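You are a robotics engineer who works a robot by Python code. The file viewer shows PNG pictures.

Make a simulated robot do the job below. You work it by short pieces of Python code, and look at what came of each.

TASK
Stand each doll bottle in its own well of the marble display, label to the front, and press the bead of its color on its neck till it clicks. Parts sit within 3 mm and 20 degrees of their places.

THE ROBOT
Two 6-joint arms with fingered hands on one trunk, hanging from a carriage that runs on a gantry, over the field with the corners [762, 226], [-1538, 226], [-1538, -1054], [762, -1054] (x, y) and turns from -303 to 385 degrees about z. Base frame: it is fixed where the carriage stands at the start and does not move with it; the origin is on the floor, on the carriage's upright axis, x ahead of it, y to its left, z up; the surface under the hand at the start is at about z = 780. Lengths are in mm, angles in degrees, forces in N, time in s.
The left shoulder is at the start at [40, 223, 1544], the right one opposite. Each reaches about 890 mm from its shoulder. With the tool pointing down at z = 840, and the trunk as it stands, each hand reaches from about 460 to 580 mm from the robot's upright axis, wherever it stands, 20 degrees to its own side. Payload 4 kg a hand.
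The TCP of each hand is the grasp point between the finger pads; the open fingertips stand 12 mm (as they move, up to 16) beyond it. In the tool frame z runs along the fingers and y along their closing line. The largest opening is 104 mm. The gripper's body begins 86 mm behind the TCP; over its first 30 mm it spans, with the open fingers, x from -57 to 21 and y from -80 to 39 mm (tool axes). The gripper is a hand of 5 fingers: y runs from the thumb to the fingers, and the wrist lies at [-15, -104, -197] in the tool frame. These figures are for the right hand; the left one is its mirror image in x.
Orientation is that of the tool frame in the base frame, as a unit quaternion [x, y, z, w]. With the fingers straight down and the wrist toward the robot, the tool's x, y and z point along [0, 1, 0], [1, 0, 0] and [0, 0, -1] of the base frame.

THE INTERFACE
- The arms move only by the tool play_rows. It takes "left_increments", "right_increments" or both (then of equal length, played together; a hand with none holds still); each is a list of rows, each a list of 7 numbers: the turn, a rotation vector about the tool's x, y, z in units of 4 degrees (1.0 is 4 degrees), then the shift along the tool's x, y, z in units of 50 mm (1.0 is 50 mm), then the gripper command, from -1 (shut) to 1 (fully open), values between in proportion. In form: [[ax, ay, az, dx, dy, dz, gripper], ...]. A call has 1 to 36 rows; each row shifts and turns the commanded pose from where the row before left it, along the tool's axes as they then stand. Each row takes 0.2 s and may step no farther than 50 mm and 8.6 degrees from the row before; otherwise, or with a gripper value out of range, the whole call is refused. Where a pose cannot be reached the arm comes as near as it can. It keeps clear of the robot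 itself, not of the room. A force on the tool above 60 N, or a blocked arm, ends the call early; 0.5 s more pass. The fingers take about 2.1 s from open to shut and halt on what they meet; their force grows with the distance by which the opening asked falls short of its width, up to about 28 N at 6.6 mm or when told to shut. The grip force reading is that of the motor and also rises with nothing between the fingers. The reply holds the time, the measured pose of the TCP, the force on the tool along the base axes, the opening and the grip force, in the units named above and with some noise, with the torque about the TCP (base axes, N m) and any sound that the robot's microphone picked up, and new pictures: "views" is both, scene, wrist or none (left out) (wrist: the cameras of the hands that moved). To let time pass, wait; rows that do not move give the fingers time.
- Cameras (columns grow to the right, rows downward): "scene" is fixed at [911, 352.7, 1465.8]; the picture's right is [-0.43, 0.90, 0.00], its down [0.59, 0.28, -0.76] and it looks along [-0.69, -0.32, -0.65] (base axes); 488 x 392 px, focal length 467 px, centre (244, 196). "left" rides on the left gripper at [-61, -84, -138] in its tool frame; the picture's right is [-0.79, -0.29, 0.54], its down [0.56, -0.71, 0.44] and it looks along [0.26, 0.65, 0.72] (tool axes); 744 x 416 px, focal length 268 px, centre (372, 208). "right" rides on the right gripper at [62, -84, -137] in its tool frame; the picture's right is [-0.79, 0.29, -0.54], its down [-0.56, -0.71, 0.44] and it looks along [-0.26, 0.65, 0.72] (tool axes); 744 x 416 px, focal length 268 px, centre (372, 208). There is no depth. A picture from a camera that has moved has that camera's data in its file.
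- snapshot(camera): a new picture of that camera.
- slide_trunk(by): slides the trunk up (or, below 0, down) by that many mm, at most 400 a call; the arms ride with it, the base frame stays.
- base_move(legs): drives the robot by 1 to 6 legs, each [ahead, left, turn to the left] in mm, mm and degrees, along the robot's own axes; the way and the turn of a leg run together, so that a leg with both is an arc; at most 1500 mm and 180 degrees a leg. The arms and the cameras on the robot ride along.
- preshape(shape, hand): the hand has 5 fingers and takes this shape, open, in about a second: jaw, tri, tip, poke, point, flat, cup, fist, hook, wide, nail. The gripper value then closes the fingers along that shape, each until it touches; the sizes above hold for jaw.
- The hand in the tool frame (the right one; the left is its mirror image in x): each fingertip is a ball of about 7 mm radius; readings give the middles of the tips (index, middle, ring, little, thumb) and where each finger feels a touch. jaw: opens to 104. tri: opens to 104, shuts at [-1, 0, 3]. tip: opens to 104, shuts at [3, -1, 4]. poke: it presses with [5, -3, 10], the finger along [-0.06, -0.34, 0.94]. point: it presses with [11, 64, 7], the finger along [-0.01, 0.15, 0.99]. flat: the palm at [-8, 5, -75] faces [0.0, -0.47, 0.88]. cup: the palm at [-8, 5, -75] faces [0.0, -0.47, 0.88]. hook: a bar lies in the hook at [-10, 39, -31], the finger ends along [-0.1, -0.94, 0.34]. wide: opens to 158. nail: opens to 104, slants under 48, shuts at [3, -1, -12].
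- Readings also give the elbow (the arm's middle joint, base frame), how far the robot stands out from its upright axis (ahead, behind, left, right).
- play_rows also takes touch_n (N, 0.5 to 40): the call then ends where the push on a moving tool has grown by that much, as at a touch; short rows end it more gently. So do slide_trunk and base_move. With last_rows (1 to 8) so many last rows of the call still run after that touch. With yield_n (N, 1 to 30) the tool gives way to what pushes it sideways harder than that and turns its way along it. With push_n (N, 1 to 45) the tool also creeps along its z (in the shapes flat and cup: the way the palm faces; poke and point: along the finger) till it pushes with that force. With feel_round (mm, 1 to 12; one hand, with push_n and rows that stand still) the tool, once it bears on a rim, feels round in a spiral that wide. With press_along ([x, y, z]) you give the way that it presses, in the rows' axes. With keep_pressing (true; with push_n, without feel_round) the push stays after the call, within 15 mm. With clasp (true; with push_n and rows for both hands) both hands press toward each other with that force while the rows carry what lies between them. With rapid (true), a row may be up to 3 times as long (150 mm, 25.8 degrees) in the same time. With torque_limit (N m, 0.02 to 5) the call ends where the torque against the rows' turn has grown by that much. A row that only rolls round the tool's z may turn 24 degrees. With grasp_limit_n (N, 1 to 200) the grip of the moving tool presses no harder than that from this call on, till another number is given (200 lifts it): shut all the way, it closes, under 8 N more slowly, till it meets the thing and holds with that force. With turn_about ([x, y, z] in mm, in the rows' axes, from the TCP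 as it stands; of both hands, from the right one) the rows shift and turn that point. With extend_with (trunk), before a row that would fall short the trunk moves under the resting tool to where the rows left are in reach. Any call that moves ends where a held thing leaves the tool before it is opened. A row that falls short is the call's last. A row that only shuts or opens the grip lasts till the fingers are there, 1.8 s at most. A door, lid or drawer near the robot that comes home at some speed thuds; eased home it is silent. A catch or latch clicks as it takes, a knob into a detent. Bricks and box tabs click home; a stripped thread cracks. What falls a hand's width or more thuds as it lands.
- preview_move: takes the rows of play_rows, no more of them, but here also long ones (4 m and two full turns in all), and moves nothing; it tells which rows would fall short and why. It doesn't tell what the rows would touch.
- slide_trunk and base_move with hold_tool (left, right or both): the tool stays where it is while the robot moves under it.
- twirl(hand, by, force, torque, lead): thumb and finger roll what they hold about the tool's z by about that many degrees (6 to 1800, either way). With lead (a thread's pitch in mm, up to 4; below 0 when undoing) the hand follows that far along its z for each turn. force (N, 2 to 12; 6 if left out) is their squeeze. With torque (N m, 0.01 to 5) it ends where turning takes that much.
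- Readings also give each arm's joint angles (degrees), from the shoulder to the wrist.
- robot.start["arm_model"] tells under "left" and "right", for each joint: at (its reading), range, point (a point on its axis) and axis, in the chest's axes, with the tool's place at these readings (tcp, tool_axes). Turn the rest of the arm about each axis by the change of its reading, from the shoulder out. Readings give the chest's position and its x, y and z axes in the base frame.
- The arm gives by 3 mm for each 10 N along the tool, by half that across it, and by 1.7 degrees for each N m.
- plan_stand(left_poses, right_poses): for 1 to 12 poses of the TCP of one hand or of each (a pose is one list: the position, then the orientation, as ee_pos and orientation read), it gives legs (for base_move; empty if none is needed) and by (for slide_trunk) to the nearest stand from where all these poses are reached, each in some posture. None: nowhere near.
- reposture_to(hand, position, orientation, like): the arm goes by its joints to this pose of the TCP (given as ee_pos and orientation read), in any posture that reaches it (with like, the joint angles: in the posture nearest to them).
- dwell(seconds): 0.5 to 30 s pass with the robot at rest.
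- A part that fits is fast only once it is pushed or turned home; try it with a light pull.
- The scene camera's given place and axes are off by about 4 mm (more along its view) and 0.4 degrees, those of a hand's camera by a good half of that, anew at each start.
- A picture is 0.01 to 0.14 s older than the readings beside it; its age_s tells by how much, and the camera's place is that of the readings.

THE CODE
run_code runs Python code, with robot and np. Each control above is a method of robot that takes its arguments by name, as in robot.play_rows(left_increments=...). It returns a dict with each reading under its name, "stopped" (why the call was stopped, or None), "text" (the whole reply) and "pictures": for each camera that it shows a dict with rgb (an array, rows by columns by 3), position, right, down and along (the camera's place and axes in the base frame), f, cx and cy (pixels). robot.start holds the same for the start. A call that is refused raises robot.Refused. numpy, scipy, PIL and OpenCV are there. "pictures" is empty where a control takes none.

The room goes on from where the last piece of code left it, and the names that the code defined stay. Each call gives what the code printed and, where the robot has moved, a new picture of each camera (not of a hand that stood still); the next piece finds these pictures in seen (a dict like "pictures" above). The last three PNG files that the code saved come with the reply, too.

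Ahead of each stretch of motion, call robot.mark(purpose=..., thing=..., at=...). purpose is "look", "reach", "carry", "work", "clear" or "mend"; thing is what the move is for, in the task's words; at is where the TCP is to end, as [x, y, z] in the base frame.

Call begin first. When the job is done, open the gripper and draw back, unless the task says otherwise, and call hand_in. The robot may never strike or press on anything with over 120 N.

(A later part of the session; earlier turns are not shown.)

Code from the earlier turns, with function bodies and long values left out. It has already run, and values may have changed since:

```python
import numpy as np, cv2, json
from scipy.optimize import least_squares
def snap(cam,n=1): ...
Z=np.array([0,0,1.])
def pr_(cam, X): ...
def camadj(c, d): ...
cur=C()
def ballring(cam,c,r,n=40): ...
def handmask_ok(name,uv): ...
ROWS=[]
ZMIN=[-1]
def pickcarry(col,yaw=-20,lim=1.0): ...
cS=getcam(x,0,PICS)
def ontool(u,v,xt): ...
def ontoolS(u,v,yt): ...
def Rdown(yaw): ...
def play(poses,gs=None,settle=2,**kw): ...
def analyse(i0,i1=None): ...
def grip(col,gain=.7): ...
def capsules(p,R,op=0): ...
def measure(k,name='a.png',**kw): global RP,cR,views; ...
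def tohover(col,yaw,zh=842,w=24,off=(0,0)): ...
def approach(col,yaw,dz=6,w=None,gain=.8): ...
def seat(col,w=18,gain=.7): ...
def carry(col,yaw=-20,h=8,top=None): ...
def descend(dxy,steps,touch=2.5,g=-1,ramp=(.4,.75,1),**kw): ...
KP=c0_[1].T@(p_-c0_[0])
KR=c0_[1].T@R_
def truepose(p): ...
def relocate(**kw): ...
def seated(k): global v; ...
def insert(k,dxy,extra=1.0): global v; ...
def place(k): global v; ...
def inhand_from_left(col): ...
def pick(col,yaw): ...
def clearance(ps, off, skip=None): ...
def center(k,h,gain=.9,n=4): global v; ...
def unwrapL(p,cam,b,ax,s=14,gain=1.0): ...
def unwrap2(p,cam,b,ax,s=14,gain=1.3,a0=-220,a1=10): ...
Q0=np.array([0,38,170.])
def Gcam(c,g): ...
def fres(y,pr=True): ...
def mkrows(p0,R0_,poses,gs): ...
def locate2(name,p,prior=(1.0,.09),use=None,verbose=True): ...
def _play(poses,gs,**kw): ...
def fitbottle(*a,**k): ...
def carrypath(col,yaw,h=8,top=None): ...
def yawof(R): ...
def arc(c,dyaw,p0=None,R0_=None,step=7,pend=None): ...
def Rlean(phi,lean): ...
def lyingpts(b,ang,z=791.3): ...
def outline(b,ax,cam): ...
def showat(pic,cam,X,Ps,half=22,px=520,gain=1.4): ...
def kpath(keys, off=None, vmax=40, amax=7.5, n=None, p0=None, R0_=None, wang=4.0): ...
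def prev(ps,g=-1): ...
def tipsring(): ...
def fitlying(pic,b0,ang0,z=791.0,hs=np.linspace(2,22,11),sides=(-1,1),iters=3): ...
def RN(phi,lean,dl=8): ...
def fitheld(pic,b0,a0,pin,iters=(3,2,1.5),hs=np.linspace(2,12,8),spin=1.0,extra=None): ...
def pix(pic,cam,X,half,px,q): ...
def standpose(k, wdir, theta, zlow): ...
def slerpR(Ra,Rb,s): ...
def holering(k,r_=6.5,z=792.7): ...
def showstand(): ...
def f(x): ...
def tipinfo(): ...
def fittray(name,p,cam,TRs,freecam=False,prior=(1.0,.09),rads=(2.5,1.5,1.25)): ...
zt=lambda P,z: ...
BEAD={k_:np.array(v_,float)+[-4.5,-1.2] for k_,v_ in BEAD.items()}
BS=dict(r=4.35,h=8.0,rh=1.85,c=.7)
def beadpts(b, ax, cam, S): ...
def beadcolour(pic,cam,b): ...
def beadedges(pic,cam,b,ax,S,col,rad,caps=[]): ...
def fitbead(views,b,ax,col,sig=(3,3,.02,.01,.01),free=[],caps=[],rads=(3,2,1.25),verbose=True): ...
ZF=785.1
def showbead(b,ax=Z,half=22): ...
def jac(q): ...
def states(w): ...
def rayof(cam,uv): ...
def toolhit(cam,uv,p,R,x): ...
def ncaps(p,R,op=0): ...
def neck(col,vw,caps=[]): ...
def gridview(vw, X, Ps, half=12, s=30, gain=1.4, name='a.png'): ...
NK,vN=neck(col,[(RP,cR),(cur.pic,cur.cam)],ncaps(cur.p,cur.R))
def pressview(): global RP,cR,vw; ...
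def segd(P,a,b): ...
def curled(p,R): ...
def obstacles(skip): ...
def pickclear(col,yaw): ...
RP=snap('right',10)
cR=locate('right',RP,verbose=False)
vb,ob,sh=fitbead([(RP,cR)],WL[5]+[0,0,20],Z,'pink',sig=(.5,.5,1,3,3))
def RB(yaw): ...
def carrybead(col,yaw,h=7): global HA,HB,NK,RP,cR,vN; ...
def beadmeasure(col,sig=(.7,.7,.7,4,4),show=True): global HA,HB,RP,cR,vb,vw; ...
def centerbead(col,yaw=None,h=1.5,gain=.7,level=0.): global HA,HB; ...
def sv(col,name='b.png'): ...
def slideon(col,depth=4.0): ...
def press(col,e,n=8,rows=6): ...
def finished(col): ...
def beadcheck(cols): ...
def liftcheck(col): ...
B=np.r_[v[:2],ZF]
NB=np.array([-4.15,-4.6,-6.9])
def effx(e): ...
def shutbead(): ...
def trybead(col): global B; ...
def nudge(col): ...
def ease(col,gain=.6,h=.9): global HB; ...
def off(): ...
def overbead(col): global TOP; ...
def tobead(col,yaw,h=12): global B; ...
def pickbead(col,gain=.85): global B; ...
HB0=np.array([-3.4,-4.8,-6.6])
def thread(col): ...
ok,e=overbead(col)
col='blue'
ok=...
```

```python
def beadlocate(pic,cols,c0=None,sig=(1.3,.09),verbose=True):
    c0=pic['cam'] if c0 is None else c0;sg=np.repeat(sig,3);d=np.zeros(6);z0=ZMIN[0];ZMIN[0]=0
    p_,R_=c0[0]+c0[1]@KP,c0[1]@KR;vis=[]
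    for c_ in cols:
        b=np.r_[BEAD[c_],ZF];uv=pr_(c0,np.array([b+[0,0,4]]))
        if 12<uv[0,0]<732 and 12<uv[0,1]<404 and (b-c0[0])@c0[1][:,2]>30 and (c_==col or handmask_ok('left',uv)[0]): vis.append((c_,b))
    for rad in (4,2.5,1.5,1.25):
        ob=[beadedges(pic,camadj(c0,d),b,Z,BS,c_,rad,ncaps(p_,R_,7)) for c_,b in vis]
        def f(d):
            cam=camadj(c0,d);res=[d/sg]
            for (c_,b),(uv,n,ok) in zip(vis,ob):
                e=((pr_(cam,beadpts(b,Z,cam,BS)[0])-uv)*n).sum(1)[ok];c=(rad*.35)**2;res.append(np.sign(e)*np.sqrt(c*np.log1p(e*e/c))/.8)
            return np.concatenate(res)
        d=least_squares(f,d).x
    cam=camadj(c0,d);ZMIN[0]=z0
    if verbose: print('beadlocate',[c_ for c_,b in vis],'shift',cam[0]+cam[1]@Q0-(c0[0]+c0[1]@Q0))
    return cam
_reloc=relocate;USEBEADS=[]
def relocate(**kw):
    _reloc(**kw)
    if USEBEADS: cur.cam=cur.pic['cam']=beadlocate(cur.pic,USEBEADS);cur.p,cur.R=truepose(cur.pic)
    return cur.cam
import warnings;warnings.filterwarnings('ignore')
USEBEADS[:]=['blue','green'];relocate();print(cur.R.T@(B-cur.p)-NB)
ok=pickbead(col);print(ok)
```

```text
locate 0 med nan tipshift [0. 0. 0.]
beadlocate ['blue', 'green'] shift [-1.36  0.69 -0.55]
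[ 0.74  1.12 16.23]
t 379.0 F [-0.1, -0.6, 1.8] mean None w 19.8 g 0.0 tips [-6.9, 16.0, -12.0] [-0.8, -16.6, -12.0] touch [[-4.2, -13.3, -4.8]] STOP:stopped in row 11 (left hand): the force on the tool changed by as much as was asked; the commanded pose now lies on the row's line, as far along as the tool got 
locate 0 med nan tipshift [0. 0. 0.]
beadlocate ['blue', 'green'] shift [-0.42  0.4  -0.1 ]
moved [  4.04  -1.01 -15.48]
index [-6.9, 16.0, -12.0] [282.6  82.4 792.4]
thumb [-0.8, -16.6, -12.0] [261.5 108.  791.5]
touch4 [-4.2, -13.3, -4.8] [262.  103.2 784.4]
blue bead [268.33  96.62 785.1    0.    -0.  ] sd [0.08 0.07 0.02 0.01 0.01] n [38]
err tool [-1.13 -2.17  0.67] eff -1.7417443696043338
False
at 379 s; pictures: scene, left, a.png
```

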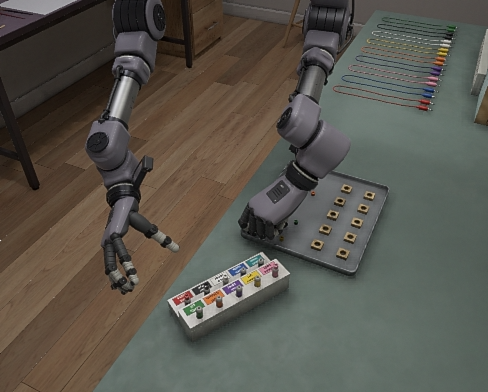

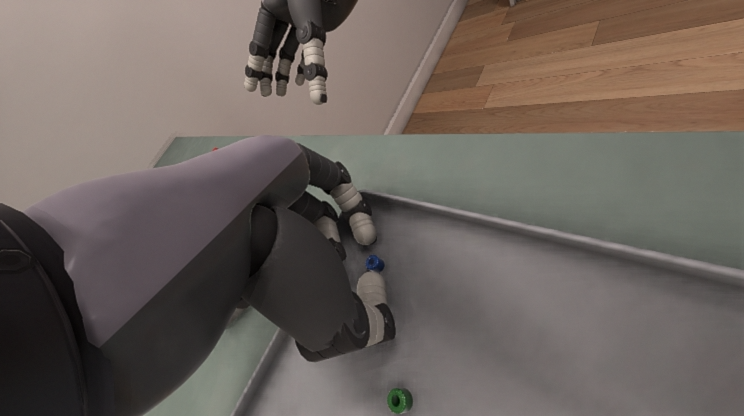

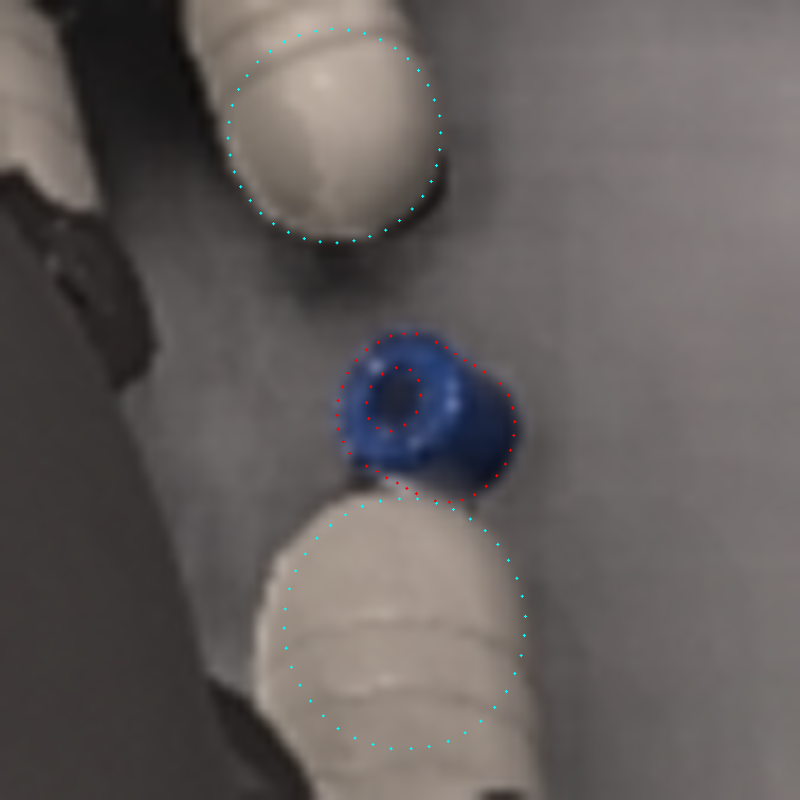

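```python
ok=nudge(col);print(ok)
```

```text
t 380.6 F [0.6, 0.9, 1.0] mean None w 19.5 g 0.1 tips [-6.9, 16.0, -12.0] [0.7, -17.1, -12.8] touch [[-4.8, -13.4, -5.2]] STOP:stopped in row 4 (left hand): the force on the tool changed by as much as was asked; the commanded pose now lies on the row's line, as far along as the tool got 
locate 0 med nan tipshift [0. 0. 0.]
beadlocate ['blue', 'green'] shift [-0.44 -0.38  0.24]
blue bead [268.27  96.64 785.1    0.    -0.  ] sd [0.09 0.06 0.02 0.01 0.01] n [35]
err tool [-0.06 -0.55  0.6 ] eff -0.21826612889826422
t 382.1 F [-1.6, 0.6, 0.9] mean [-0.1, 0.17, 0.6] w 4.2 g 3.1 tips [-6.7, 7.6, -11.7] [0.2, -10.7, -12.9] touch [[-5.1, 2.4, -12.8], [-3.6, -5.8, -9.8]]  
locate 0 med nan tipshift [0. 0. 0.]
beadlocate ['blue', 'green'] shift [-1.19  0.46 -1.41]
moved (tool) [-0.22 -0.3   1.87]
index [-6.7, 7.6, -11.7] [274.   88.2 789.9]
thumb [0.2, -10.7, -12.9] [264.4 105.3 790.6]
touch0 [-5.1, 2.4, -12.8] [271.   92.8 790.8]
touch4 [-3.6, -5.8, -9.8] [265.7  99.1 787.6]
True
at 382 s; pictures: scene, left, a.png
```

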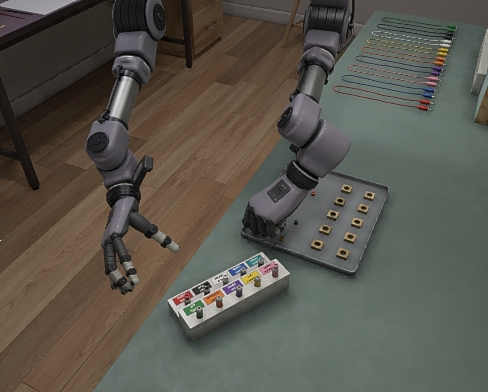

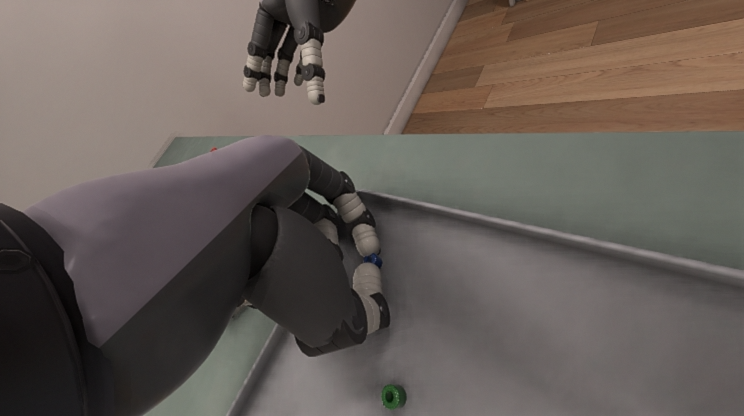

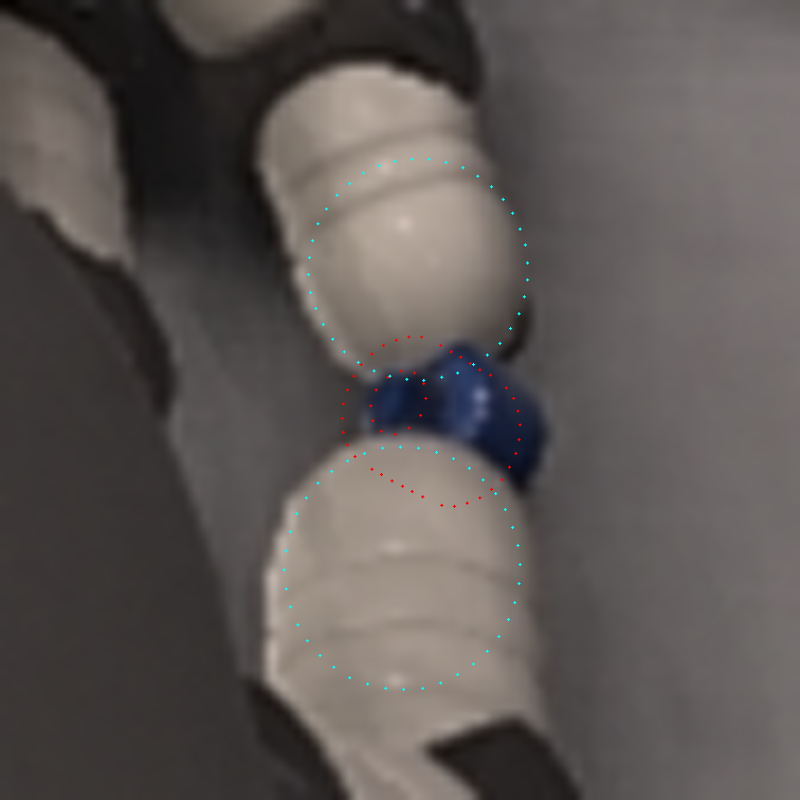

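```python
USEBEADS[:]=['green'];relocate()
v,ob,sh=fitbead([(cur.pic,cur.cam)],B,Z,col,caps=ncaps(cur.p,cur.R),rads=(3,2,1.25));print('in tool',cur.R.T@(v[:3]-cur.p))
r=liftcheck(col)
```

```text
locate 0 med nan tipshift [0. 0. 0.]
beadlocate ['green'] shift [-1.67  0.12 -0.44]
blue bead [266.55  96.19 785.1    0.     0.  ] sd [0.11 0.1  0.02 0.01 0.01] n [19]
in tool [-4.89 -5.74 -7.22]
t 383.4 F [-0.5, -0.3, -0.5] mean [0.25, -0.29, -0.01] w 4.2 g 3.4 tips [-6.7, 7.6, -11.7] [0.2, -10.7, -12.9] touch [[-4.1, 1.2, -12.0], [-2.3, -6.0, -12.0]]  
locate 0 med nan tipshift [0. 0. 0.]
beadlocate ['green'] shift [-0.28 -0.22 -0.02]
index [-6.7, 7.6, -11.7] [272.8  87.6 796.7]
thumb [0.2, -10.7, -12.9] [263.1 104.7 797.4]
touch0 [-4.1, 1.2, -12.0] [269.5  93.7 796.8]
touch4 [-2.3, -6.0, -12.0] [265.2  99.7 796.6]
at 383 s; pictures: scene, left, a.png
```

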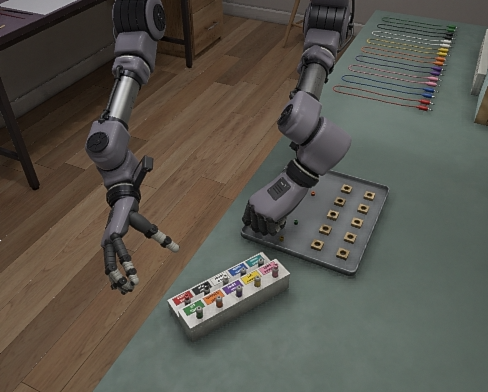

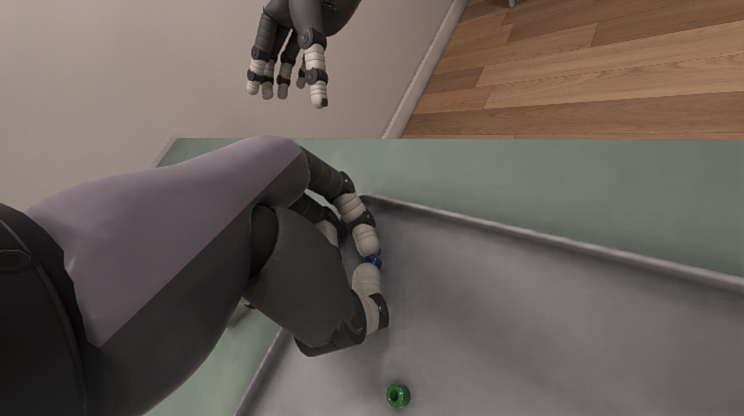

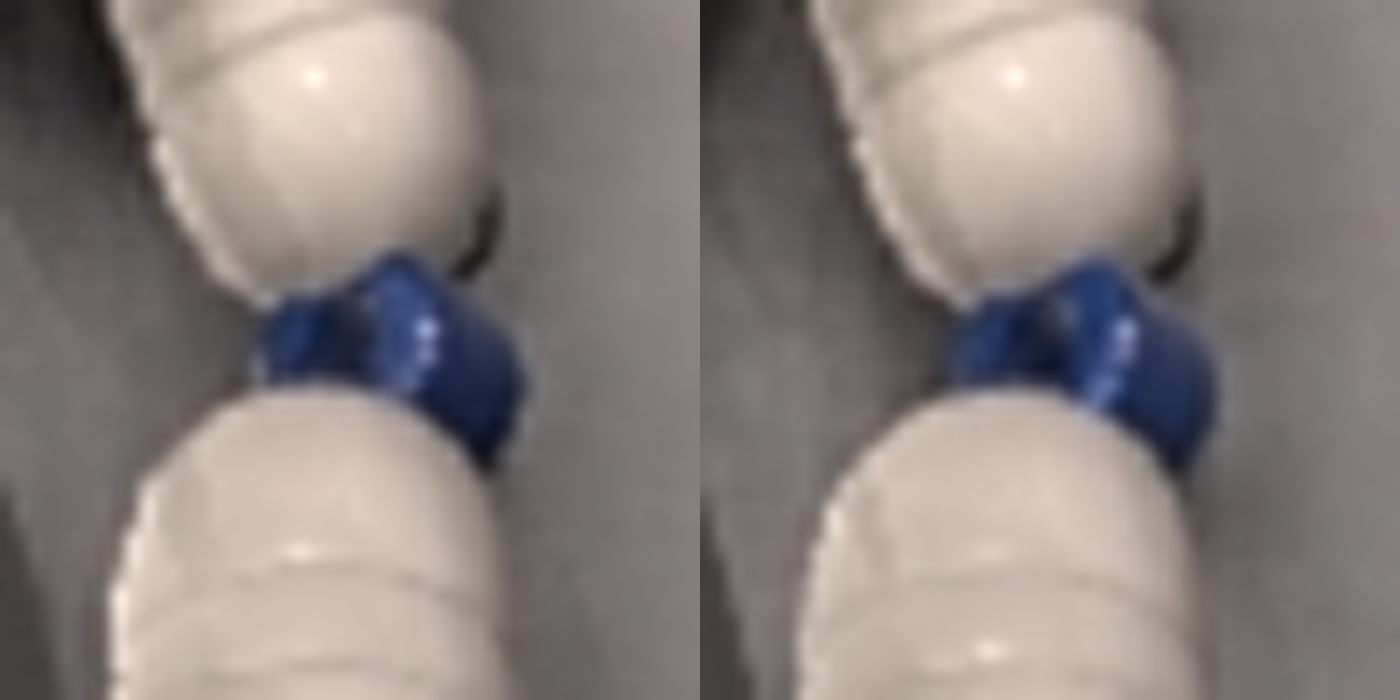

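```python
USEBEADS[:]=[];H_=HB0.copy();HB0=np.array([-4.4,-5.2,-6.6]);carrybead(col,-42);HB0=H_;tipinfo()
```

```text
rows 8
t 385.5 F [-0.1, -0.5, -0.4] mean [0.16, 0.06, -0.37] w 4.2 g 3.6 tips [-6.7, 7.6, -11.7] [0.2, -10.7, -12.9] touch [[-4.2, 2.2, -11.5], [-2.4, -6.0, -11.9]]  
locate 80 med 0.14 tipshift [-0.35  0.58  0.34]
true err [-1.06 -1.38 -0.76]
neck tip - well [ 0.18 -0.82 26.11] tilt [ 0.15 -1.47] n [40, 21]
blue bead [410.18 113.08 835.29  -2.39  -4.35] sd [0.15 0.11 0.08 1.77 1.44] n [22, 24]
bead - neck [-1.35 -0.1   5.91] hand says [-1.27 -0.57  6.1 ] in tool [-4.11 -5.58 -6.44] [-4.57  5.21]
index [-6.7, 7.6, -11.7] [415.9 104.2 842.3]
thumb [0.2, -10.7, -12.9] [406.9 121.6 842.2]
touch0 [-4.2, 2.2, -11.5] [413.6 109.7 841.7]
touch4 [-2.4, -6.0, -11.9] [408.7 116.5 841.5]
at 386 s; pictures: scene, left, a.png
```

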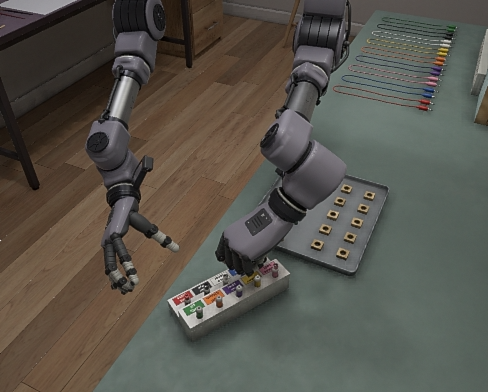

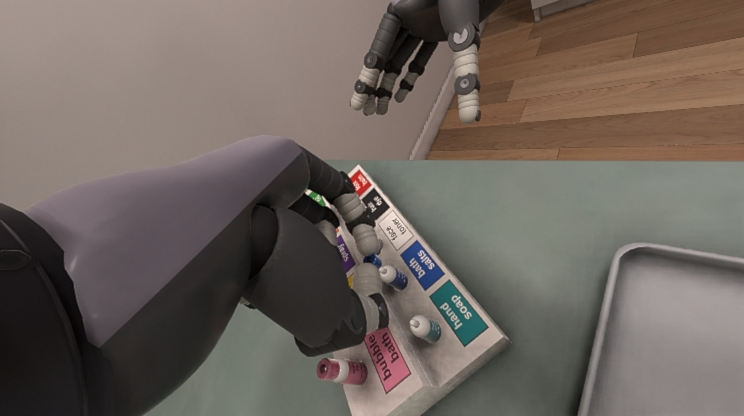

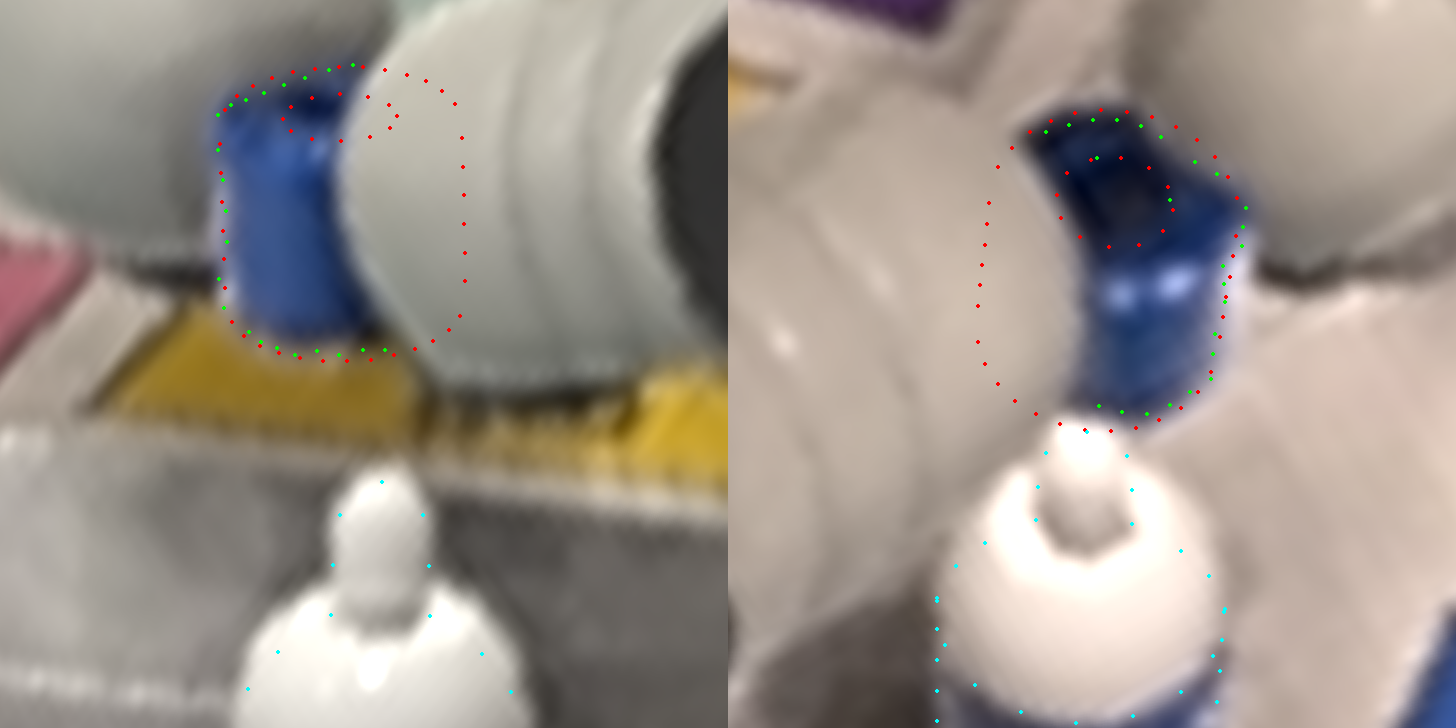

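```python
ok=thread(col);print(ok)
```

```text
t 386.7 F [0.6, -0.3, 0.1] mean None w 4.2 g 3.4 tips [-6.7, 7.6, -11.7] [0.2, -10.7, -12.9] touch [[-5.7, 1.9, -12.7], [-1.8, -5.9, -12.1]]  
locate 83 med 0.13 tipshift [-0.04  0.77 -0.05]
[12.3, -0.8, 0.0, 74.3, 34.5, -63.0, -61.5]
blue bead [412.88 113.87 831.92   0.19   4.57] sd [0.13 0.12 0.08 1.62 1.29] n [23, 21]
bead - neck [1.35 0.69 2.54] hand says [1.53 0.82 2.44] in tool [-4.4  -5.53 -6.59] [3.79 1.07]
off 1.6064350127985214
t 387.7 F [-0.2, 0.4, -0.1] mean None w 4.2 g 3.6 tips [-6.7, 7.6, -11.7] [0.2, -10.7, -12.9] touch [[-4.7, 1.8, -11.5], [-1.6, -5.5, -11.9]]  
locate 80 med 0.12 tipshift [-0.46  0.23  0.24]
moved [-0.87 -0.37 -1.97]
blue bead [412.   113.24 830.14  -0.38   7.37] sd [0.13 0.14 0.1  1.54 1.48] n [16, 25]
bead - neck [0.47 0.07 0.76] hand says [0.57 0.39 0.52] in tool [-4.6  -5.35 -6.77] [ 5.43 -1.17]
off 0.5453790904014869
t 389.4 F [0.2, 0.3, -0.1] mean None w 4.2 g 3.5 tips [-6.7, 7.6, -11.7] [-0.4, -11.5, -13.1] touch [[-5.0, 1.8, -12.3], [-2.9, -6.1, -13.0]]  
locate 82 med 0.15 tipshift [0.4  0.03 0.17]
moved [-0.43  1.09 -3.85]
blue bead [411.22 113.81 826.38  -0.3   -1.23] sd [0.13 0.12 0.1  1.65 1.66] n [22, 24]
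bead - neck [-0.31  0.63 -3.  ] hand says [ 0.13  1.49 -3.34] in tool [-5.22 -5.24 -6.86] [-0.86  4.71]
True
at 389 s; pictures: scene, left, a.png
```

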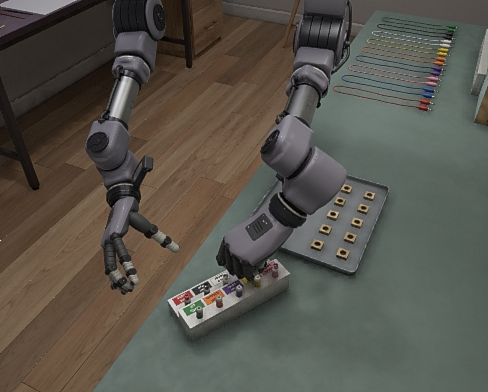

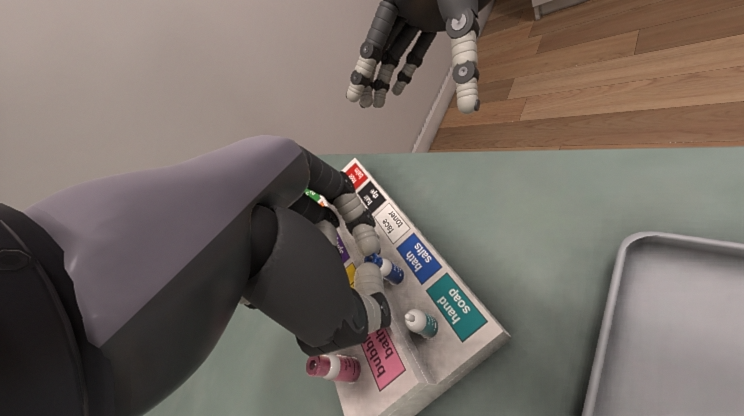

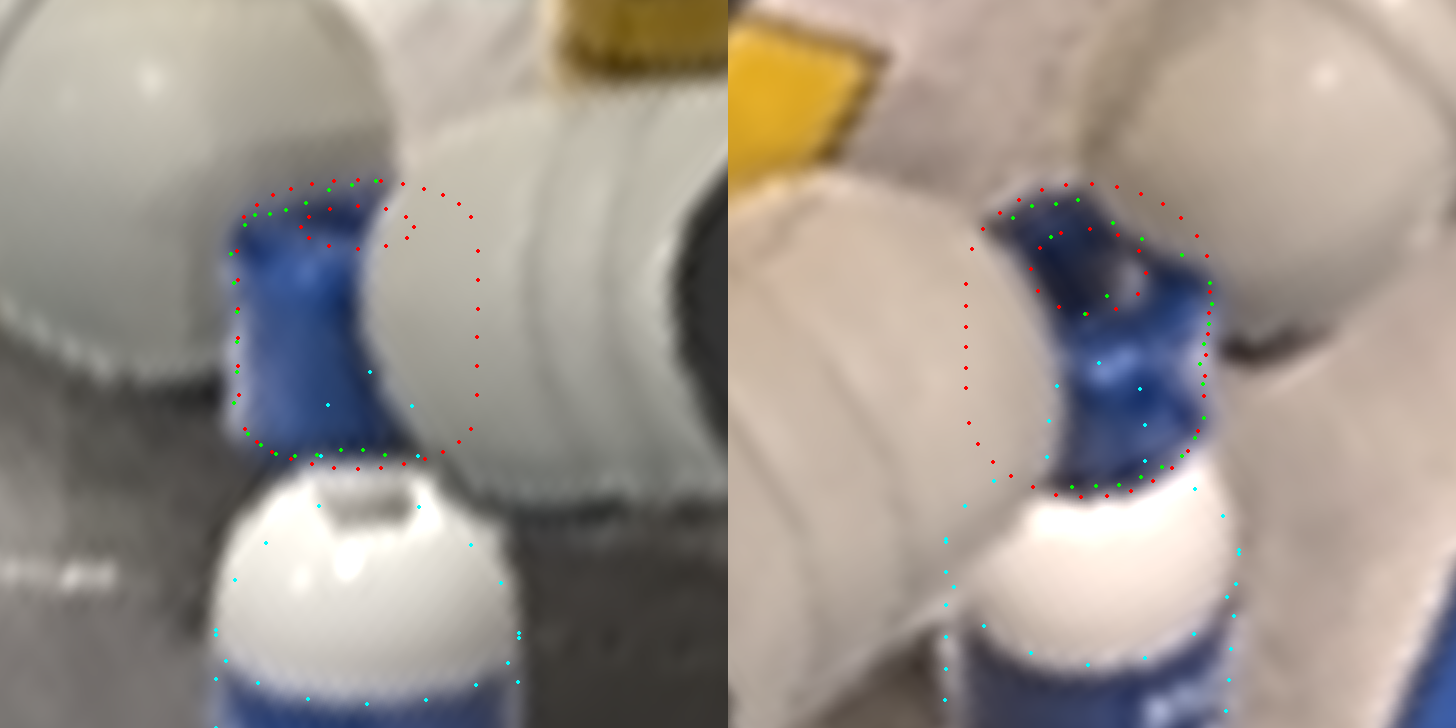

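```python
ok,e=overbead(col)
if ok: print('snapped',press(col,e))
```

```text
t 392.5 F [0.6, 0.6, -0.2] mean None w 0.0 g 4.9 tips [-5.5, 3.4, -12.0] [0.5, -7.1, -13.7] touch []  
locate 84 med 0.14 tipshift [ 0.46 -0.21  0.95]
press point - aim [ 1.43 -0.19  0.68] tool [ 0.82  1.23 -0.59]
bead - neck [ 0.15  0.17 -3.81] tilt [-2.12 -3.72]
t 394.0 F [-0.5, 0.2, 7.4] mean [-0.76, -0.36, 7.99] w 0.0 g 5.3 tips [-6.1, 2.4, -12.3] [0.0, -7.1, -13.6] touch []  ['heard: snap']
locate 80 med 0.15 tipshift [-0.01 -0.14 -0.83]
moved [ 0.13  0.45 -2.41]
index [-6.1, 2.4, -12.3] [413.6 107.9 837.9]
thumb [0.0, -7.1, -13.6] [410.6 118.9 838.5]
snapped True
at 394 s; pictures: scene, left, a.png
```

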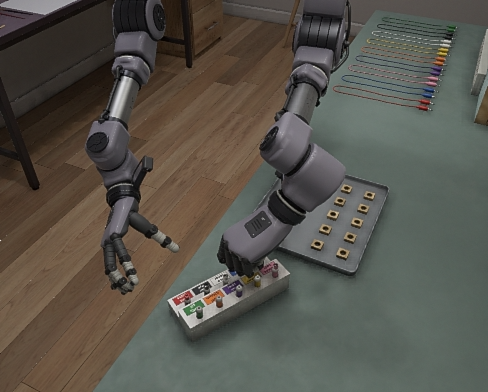

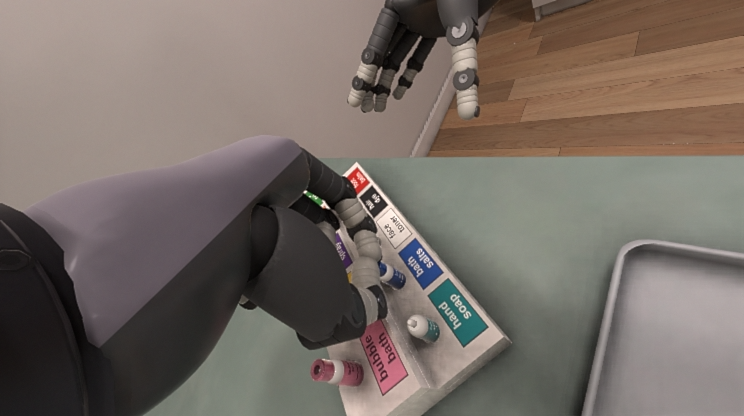

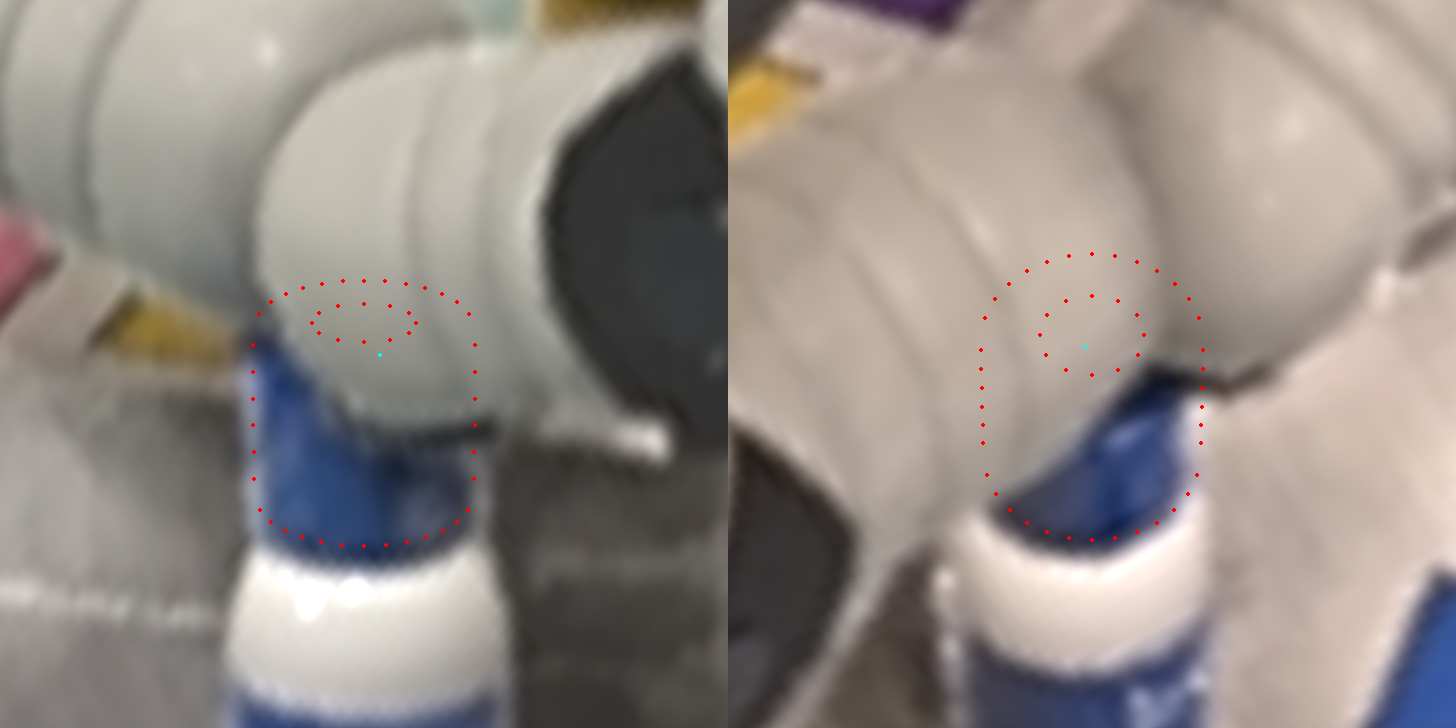

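```python
finished('blue')
sc=snap('scene',12)
def capspts(caps,cam): return np.vstack([ballring(cam,q,r_) for a,b,r_ in caps for q in (a,b)])
X=cur.p+cur.R@[20,5,-35]
def cur3(p,R): return curled(p,R)
im=gridview([(RP,cR),(sc,cS)],X,lambda c_,i:[capspts(cur3(cur.p,cur.R)[j:j+1],c_) for j in range(3)],half=55,s=8,gain=2.0)
print(cur.r['left_fingertips'])
```

```text
[[-6.1, 2.4, -12.3], [9.5, -2.7, -56.9], [27.7, -5.8, -63.8], [43.4, -8.2, -69.4], [0.0, -7.1, -13.6]]
at 394 s; pictures: a.png
```

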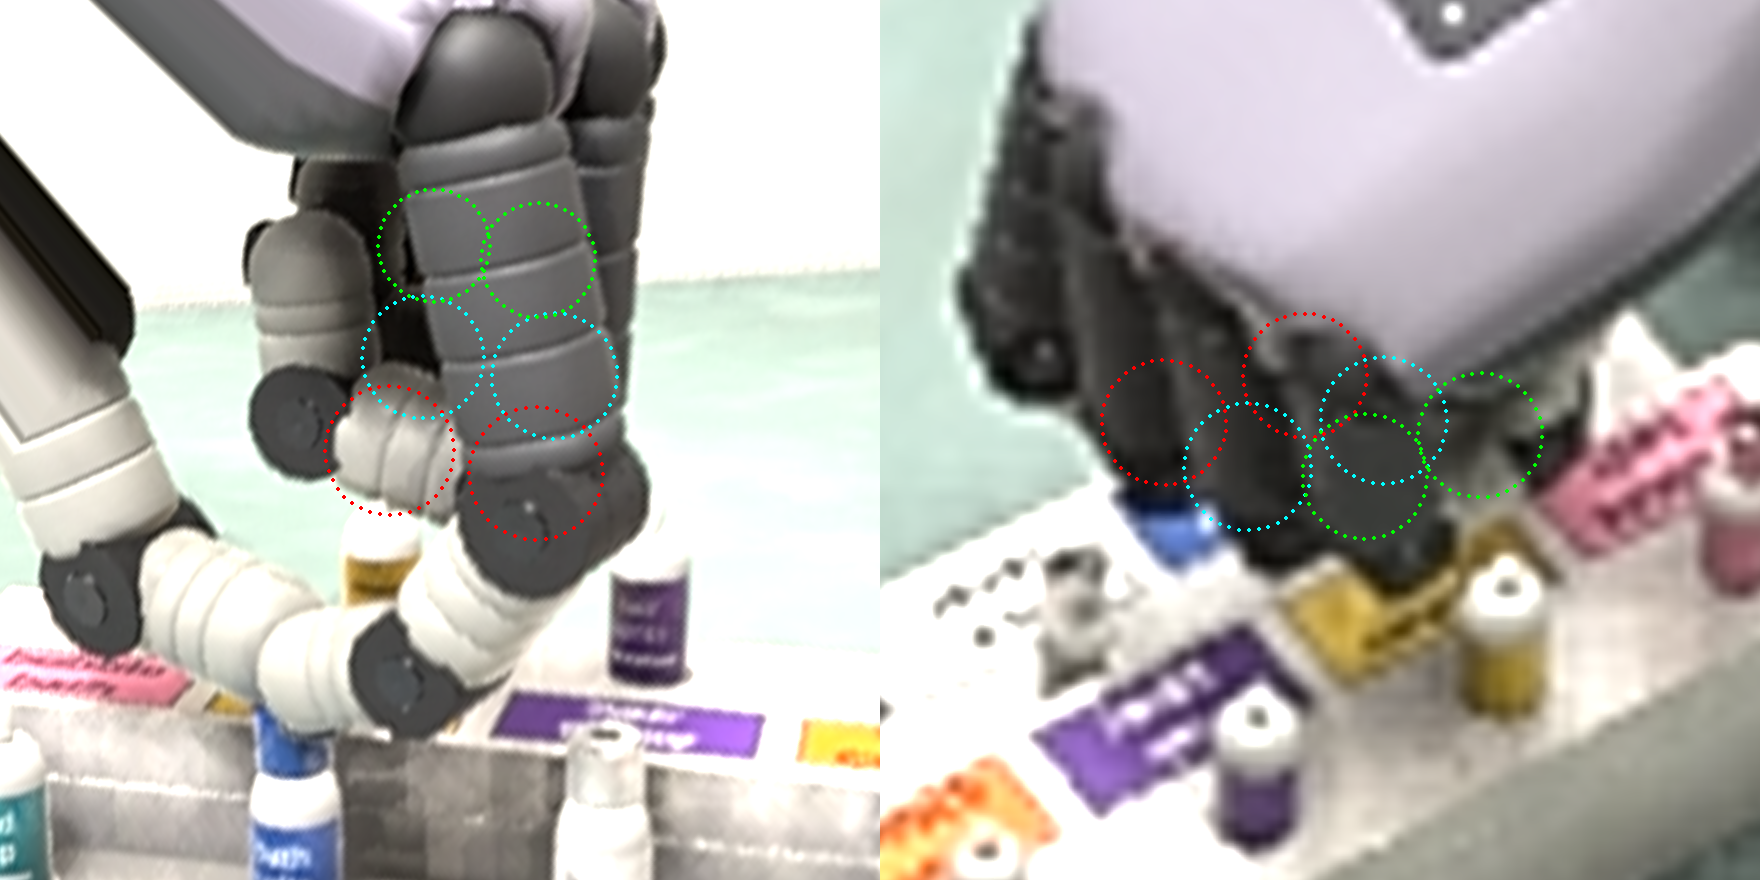

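```python
for R_ in ROWS[-26:]:
    r_=R_['r'];print(r_['clock'],r_['left_grip_width'],r_['left_fingertips'][1:4])
col='teal';ok=tobead(col,-35,h=15);beadcheck(['blue','white'])
print(ok)
```

```text
345.3 4.0 [[9.8, -3.7, -54.2], [26.7, -6.1, -62.2], [41.6, -8.2, -67.1]]
346.5 4.0 [[9.8, -3.7, -54.2], [26.7, -6.1, -62.2], [41.6, -8.2, -67.1]]
347.3 4.5 [[9.8, -3.7, -54.2], [26.7, -6.1, -62.2], [41.6, -8.2, -67.1]]
349.2 4.5 [[9.8, -3.7, -54.2], [26.7, -6.1, -62.2], [41.6, -8.2, -67.1]]
352.8 0.1 [[10.3, -4.8, -48.3], [25.8, -6.7, -55.7], [42.4, -8.6, -63.4]]
354.1 0.1 [[9.9, -3.6, -57.5], [27.3, -5.0, -64.7], [42.9, -7.6, -69.2]]
357.4 19.1 [[10.0, -3.8, -46.7], [26.3, -6.7, -56.6], [41.3, -8.9, -62.3]]
359.5 19.2 [[10.0, -3.8, -46.7], [26.3, -6.7, -56.6], [41.3, -8.9, -62.3]]
361.5 5.8 [[10.2, -3.7, -53.7], [27.5, -6.0, -61.3], [41.7, -8.9, -67.0]]
364.6 5.4 [[10.2, -3.7, -53.7], [27.5, -6.0, -61.3], [41.7, -8.9, -67.0]]
366.0 5.4 [[10.2, -3.7, -53.7], [27.5, -6.0, -61.3], [41.7, -8.9, -67.0]]
366.9 5.4 [[10.2, -3.7, -53.7], [27.5, -6.0, -61.3], [41.7, -8.9, -67.0]]
369.0 5.4 [[10.2, -3.7, -53.7], [27.5, -6.0, -61.3], [41.7, -8.9, -67.0]]
372.5 0.1 [[10.3, -4.0, -48.8], [25.8, -6.7, -57.7], [41.2, -9.7, -63.1]]
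373.9 0.1 [[9.9, -2.6, -57.0], [27.3, -5.8, -63.5], [42.6, -8.8, -69.4]]
376.2 18.5 [[10.3, -4.2, -47.2], [26.3, -6.6, -55.9], [41.4, -9.9, -60.6]]
379.0 19.8 [[10.3, -4.2, -47.2], [26.3, -6.6, -55.9], [41.4, -9.9, -60.6]]
380.6 19.5 [[10.3, -4.2, -47.2], [26.3, -6.6, -55.9], [41.4, -9.9, -60.6]]
382.1 4.2 [[10.0, -4.1, -51.7], [26.0, -7.4, -60.1], [42.2, -9.8, -64.9]]
383.4 4.2 [[9.6, -4.2, -54.0], [27.3, -6.3, -61.2], [42.2, -8.6, -66.9]]
385.5 4.2 [[9.6, -4.2, -54.0], [27.3, -6.3, -61.2], [42.2, -8.6, -66.9]]
386.7 4.2 [[9.6, -4.2, -54.0], [27.3, -6.3, -61.2], [42.2, -8.6, -66.9]]
387.7 4.2 [[9.6, -4.2, -54.0], [27.3, -6.3, -61.2], [42.2, -8.6, -66.9]]
389.4 4.2 [[9.6, -4.2, -54.0], [27.3, -6.3, -61.2], [42.2, -8.6, -66.9]]
392.5 0.0 [[10.2, -4.0, -49.3], [25.7, -7.7, -57.4], [42.2, -9.9, -62.4]]
394.0 0.0 [[9.5, -2.7, -56.9], [27.7, -5.8, -63.8], [43.4, -8.2, -69.4]]
rows 13 clearance 99 pick clearance 15.25872099100108
t 397.1 F [-0.4, 0.1, 0.2] mean [-0.22, -0.03, 0.13] w 17.7 g 0.0 tips [-7.2, 16.3, -11.4] [-0.1, -17.7, -13.4] touch []  
locate 42 med 0.12 tipshift [-1.29  0.38  0.06]
true err [-1.99 -1.92 -1.76]
teal bead [124.49 103.78 785.1    0.    -0.  ] sd [0.1  0.07 0.02 0.01 0.01] n [23]
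bead moved [ 0.1  -0.26] err tool [ 0.97 -0.98 15.46]
blue bead - well [ 0.31  0.22 19.93]
white bead - well [ 0.07 -0.27 20.33]
blue foot - well [ 0.16  0.07 -9.66] tilt [0.65 1.22]
white foot - well [ 0.02 -0.02 -9.93] tilt [ 0.44 -0.25]
True
at 397 s; pictures: scene, left, a.png, c.png
```

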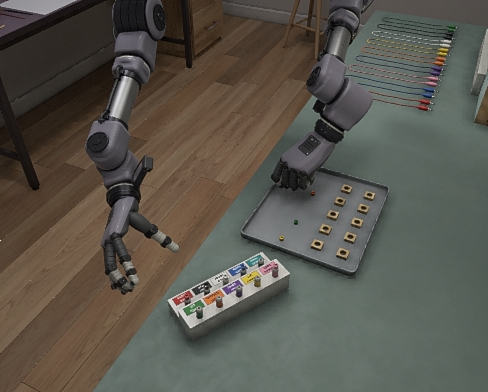

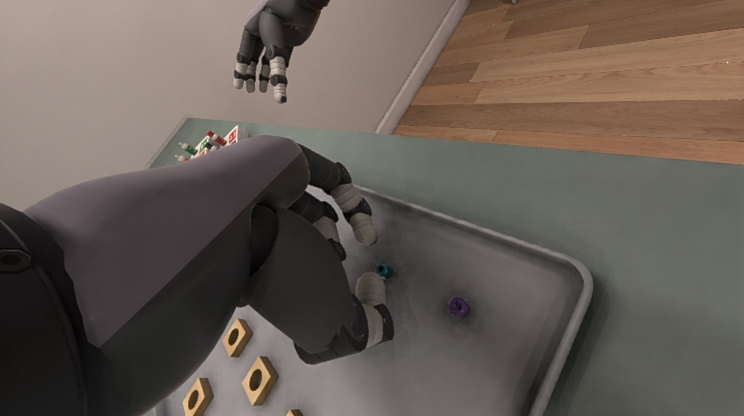

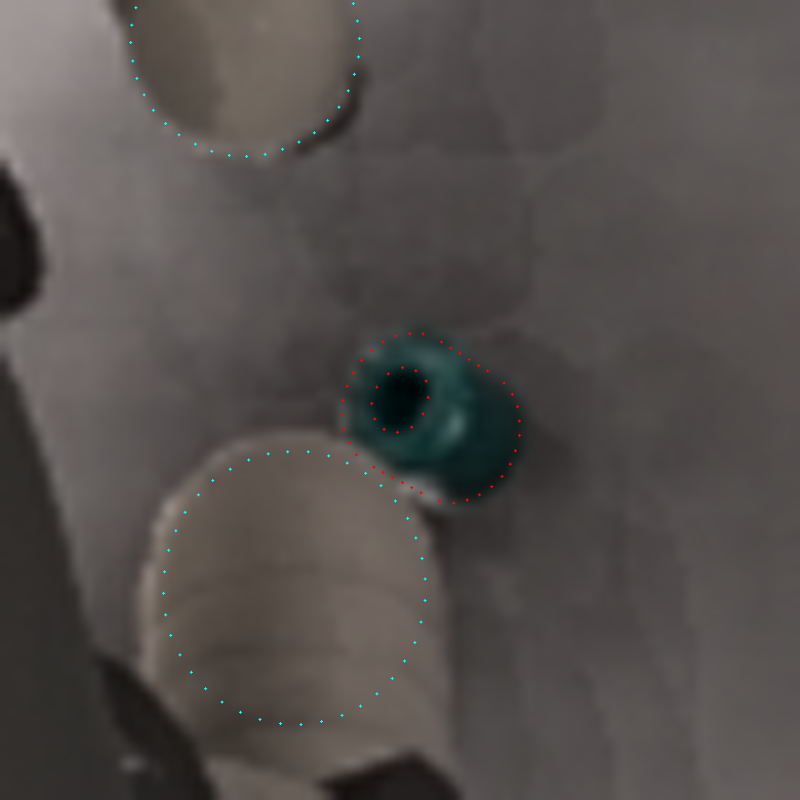

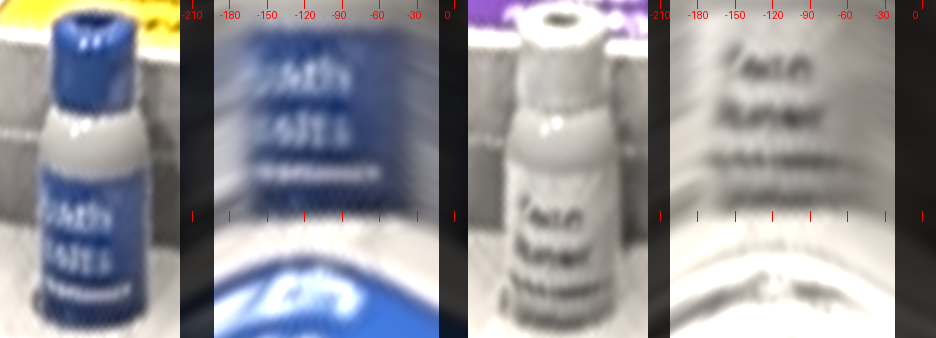

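```python
def getbead(col):
    ok=pickbead(col)
    if not ok and cur.g>-1: ok=nudge(col)
    return ok
USEBEADS[:]=[];ok=getbead(col);print(ok)
```

```text
t 399.7 F [-0.7, -0.2, -0.1] mean None w 17.9 g 0.1 tips [-7.2, 16.3, -11.4] [0.2, -16.6, -13.4] touch [[-4.5, -13.0, -4.7]] STOP:stopped in row 10 (left hand): the force on the tool changed by as much as was asked; the commanded pose now lies on the row's line, as far along as the tool got 
locate 96 med 0.15 tipshift [-0.03  0.33 -0.05]
moved [  0.12   2.58 -15.12]
index [-7.2, 16.3, -11.4] [137.7  92.3 791.4]
thumb [0.2, -16.6, -13.4] [114.9 117.2 792.6]
touch4 [-4.5, -13.0, -4.7] [115.4 111.1 784. ]
teal bead [124.64 103.71 785.1    0.     0.  ] sd [0.11 0.08 0.02 0.01 0.01] n [14]
err tool [-1.26  0.95  0.4 ] eff -0.9921551975192389
t 400.7 F [-0.1, -1.0, 0.2] mean None w 19.2 g 0.1 tips [-7.2, 16.3, -11.4] [-0.7, -18.7, -12.9] touch []  
locate 89 med 0.15 tipshift [-0.02  0.6  -0.44]
teal bead [124.32 104.2  785.1    0.    -0.  ] sd [0.12 0.08 0.02 0.01 0.01] n [22]
err tool [ 0.25 -0.47  0.7 ] eff 0.11568993868605945
t 402.7 F [0.3, 0.2, 2.1] mean [-1.1, -0.57, 2.42] w 5.3 g 3.2 tips [-7.2, 6.8, -11.9] [0.5, -11.8, -13.5] touch [[-3.4, 3.5, -10.7], [-2.9, -5.3, -11.2]]  
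locate 93 med 0.15 tipshift [-0.28  1.01  0.06]
moved (tool) [-0.1   0.17  1.08]
index [-7.2, 6.8, -11.9] [130.  96. 791.]
thumb [0.5, -11.8, -13.5] [119.1 112.9 792. ]
touch0 [-3.4, 3.5, -10.7] [129.5 100.9 789.7]
touch4 [-2.9, -5.3, -11.2] [122.5 106.4 789.9]
True
at 403 s; pictures: scene, left, a.png
```

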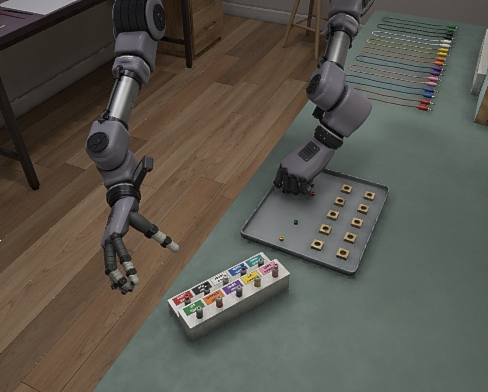

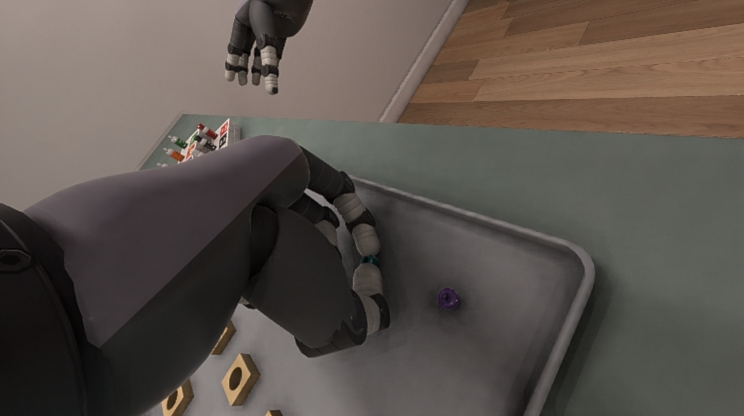

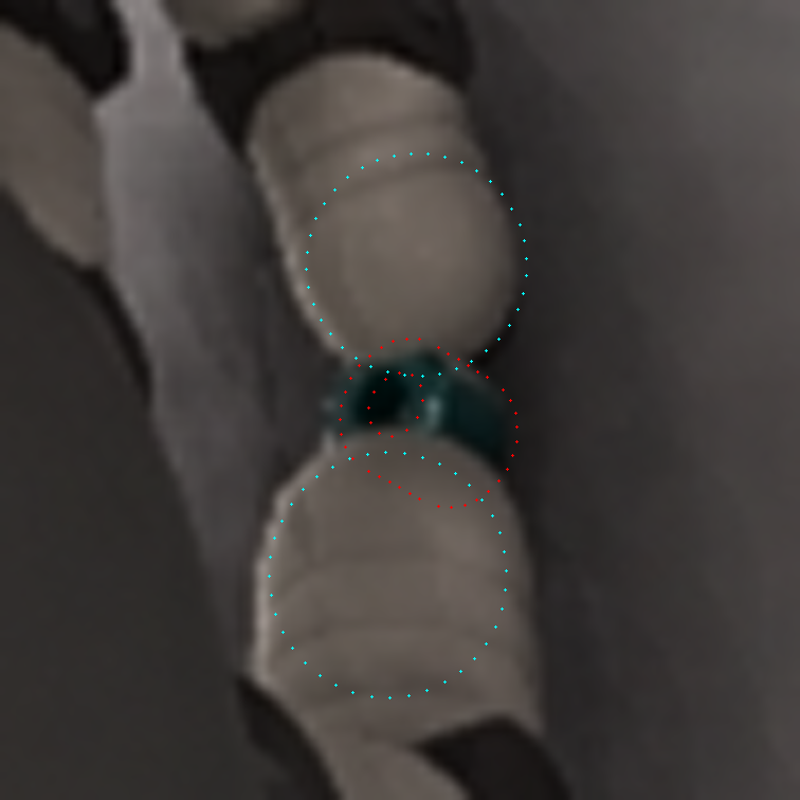

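```python
carrybead(col,-38);tipinfo()
```

```text
rows 12
t 405.6 F [0.1, 0.1, -0.9] mean [0.15, -0.04, -0.22] w 4.6 g 3.5 tips [-7.2, 6.8, -11.9] [-0.1, -12.5, -12.7] touch [[-4.2, 3.3, -11.8], [-1.6, -5.9, -12.7]]  
locate 68 med 0.14 tipshift [-0.18  0.88  0.22]
true err [-0.01 -0.29  0.81]
neck tip - well [-0.25 -0.38 25.93] tilt [-0.3  -0.67] n [30, 20]
teal bead [379.37 133.65 836.51  -1.66   3.72] sd [0.12 0.13 0.09 1.5  1.43] n [16, 21]
bead - neck [0.97 0.59 7.32] hand says [0.26 0.07 7.89] in tool [-2.55 -4.6  -6.01] [1.96 0.22]
index [-7.2, 6.8, -11.9] [383.  124.7 844. ]
thumb [-0.1, -12.5, -12.7] [372.2 142.2 843.5]
touch0 [-4.2, 3.3, -11.8] [382.1 129.2 843.6]
touch4 [-1.6, -5.9, -12.7] [376.5 137.  843.9]
at 406 s; pictures: scene, left, a.png
```

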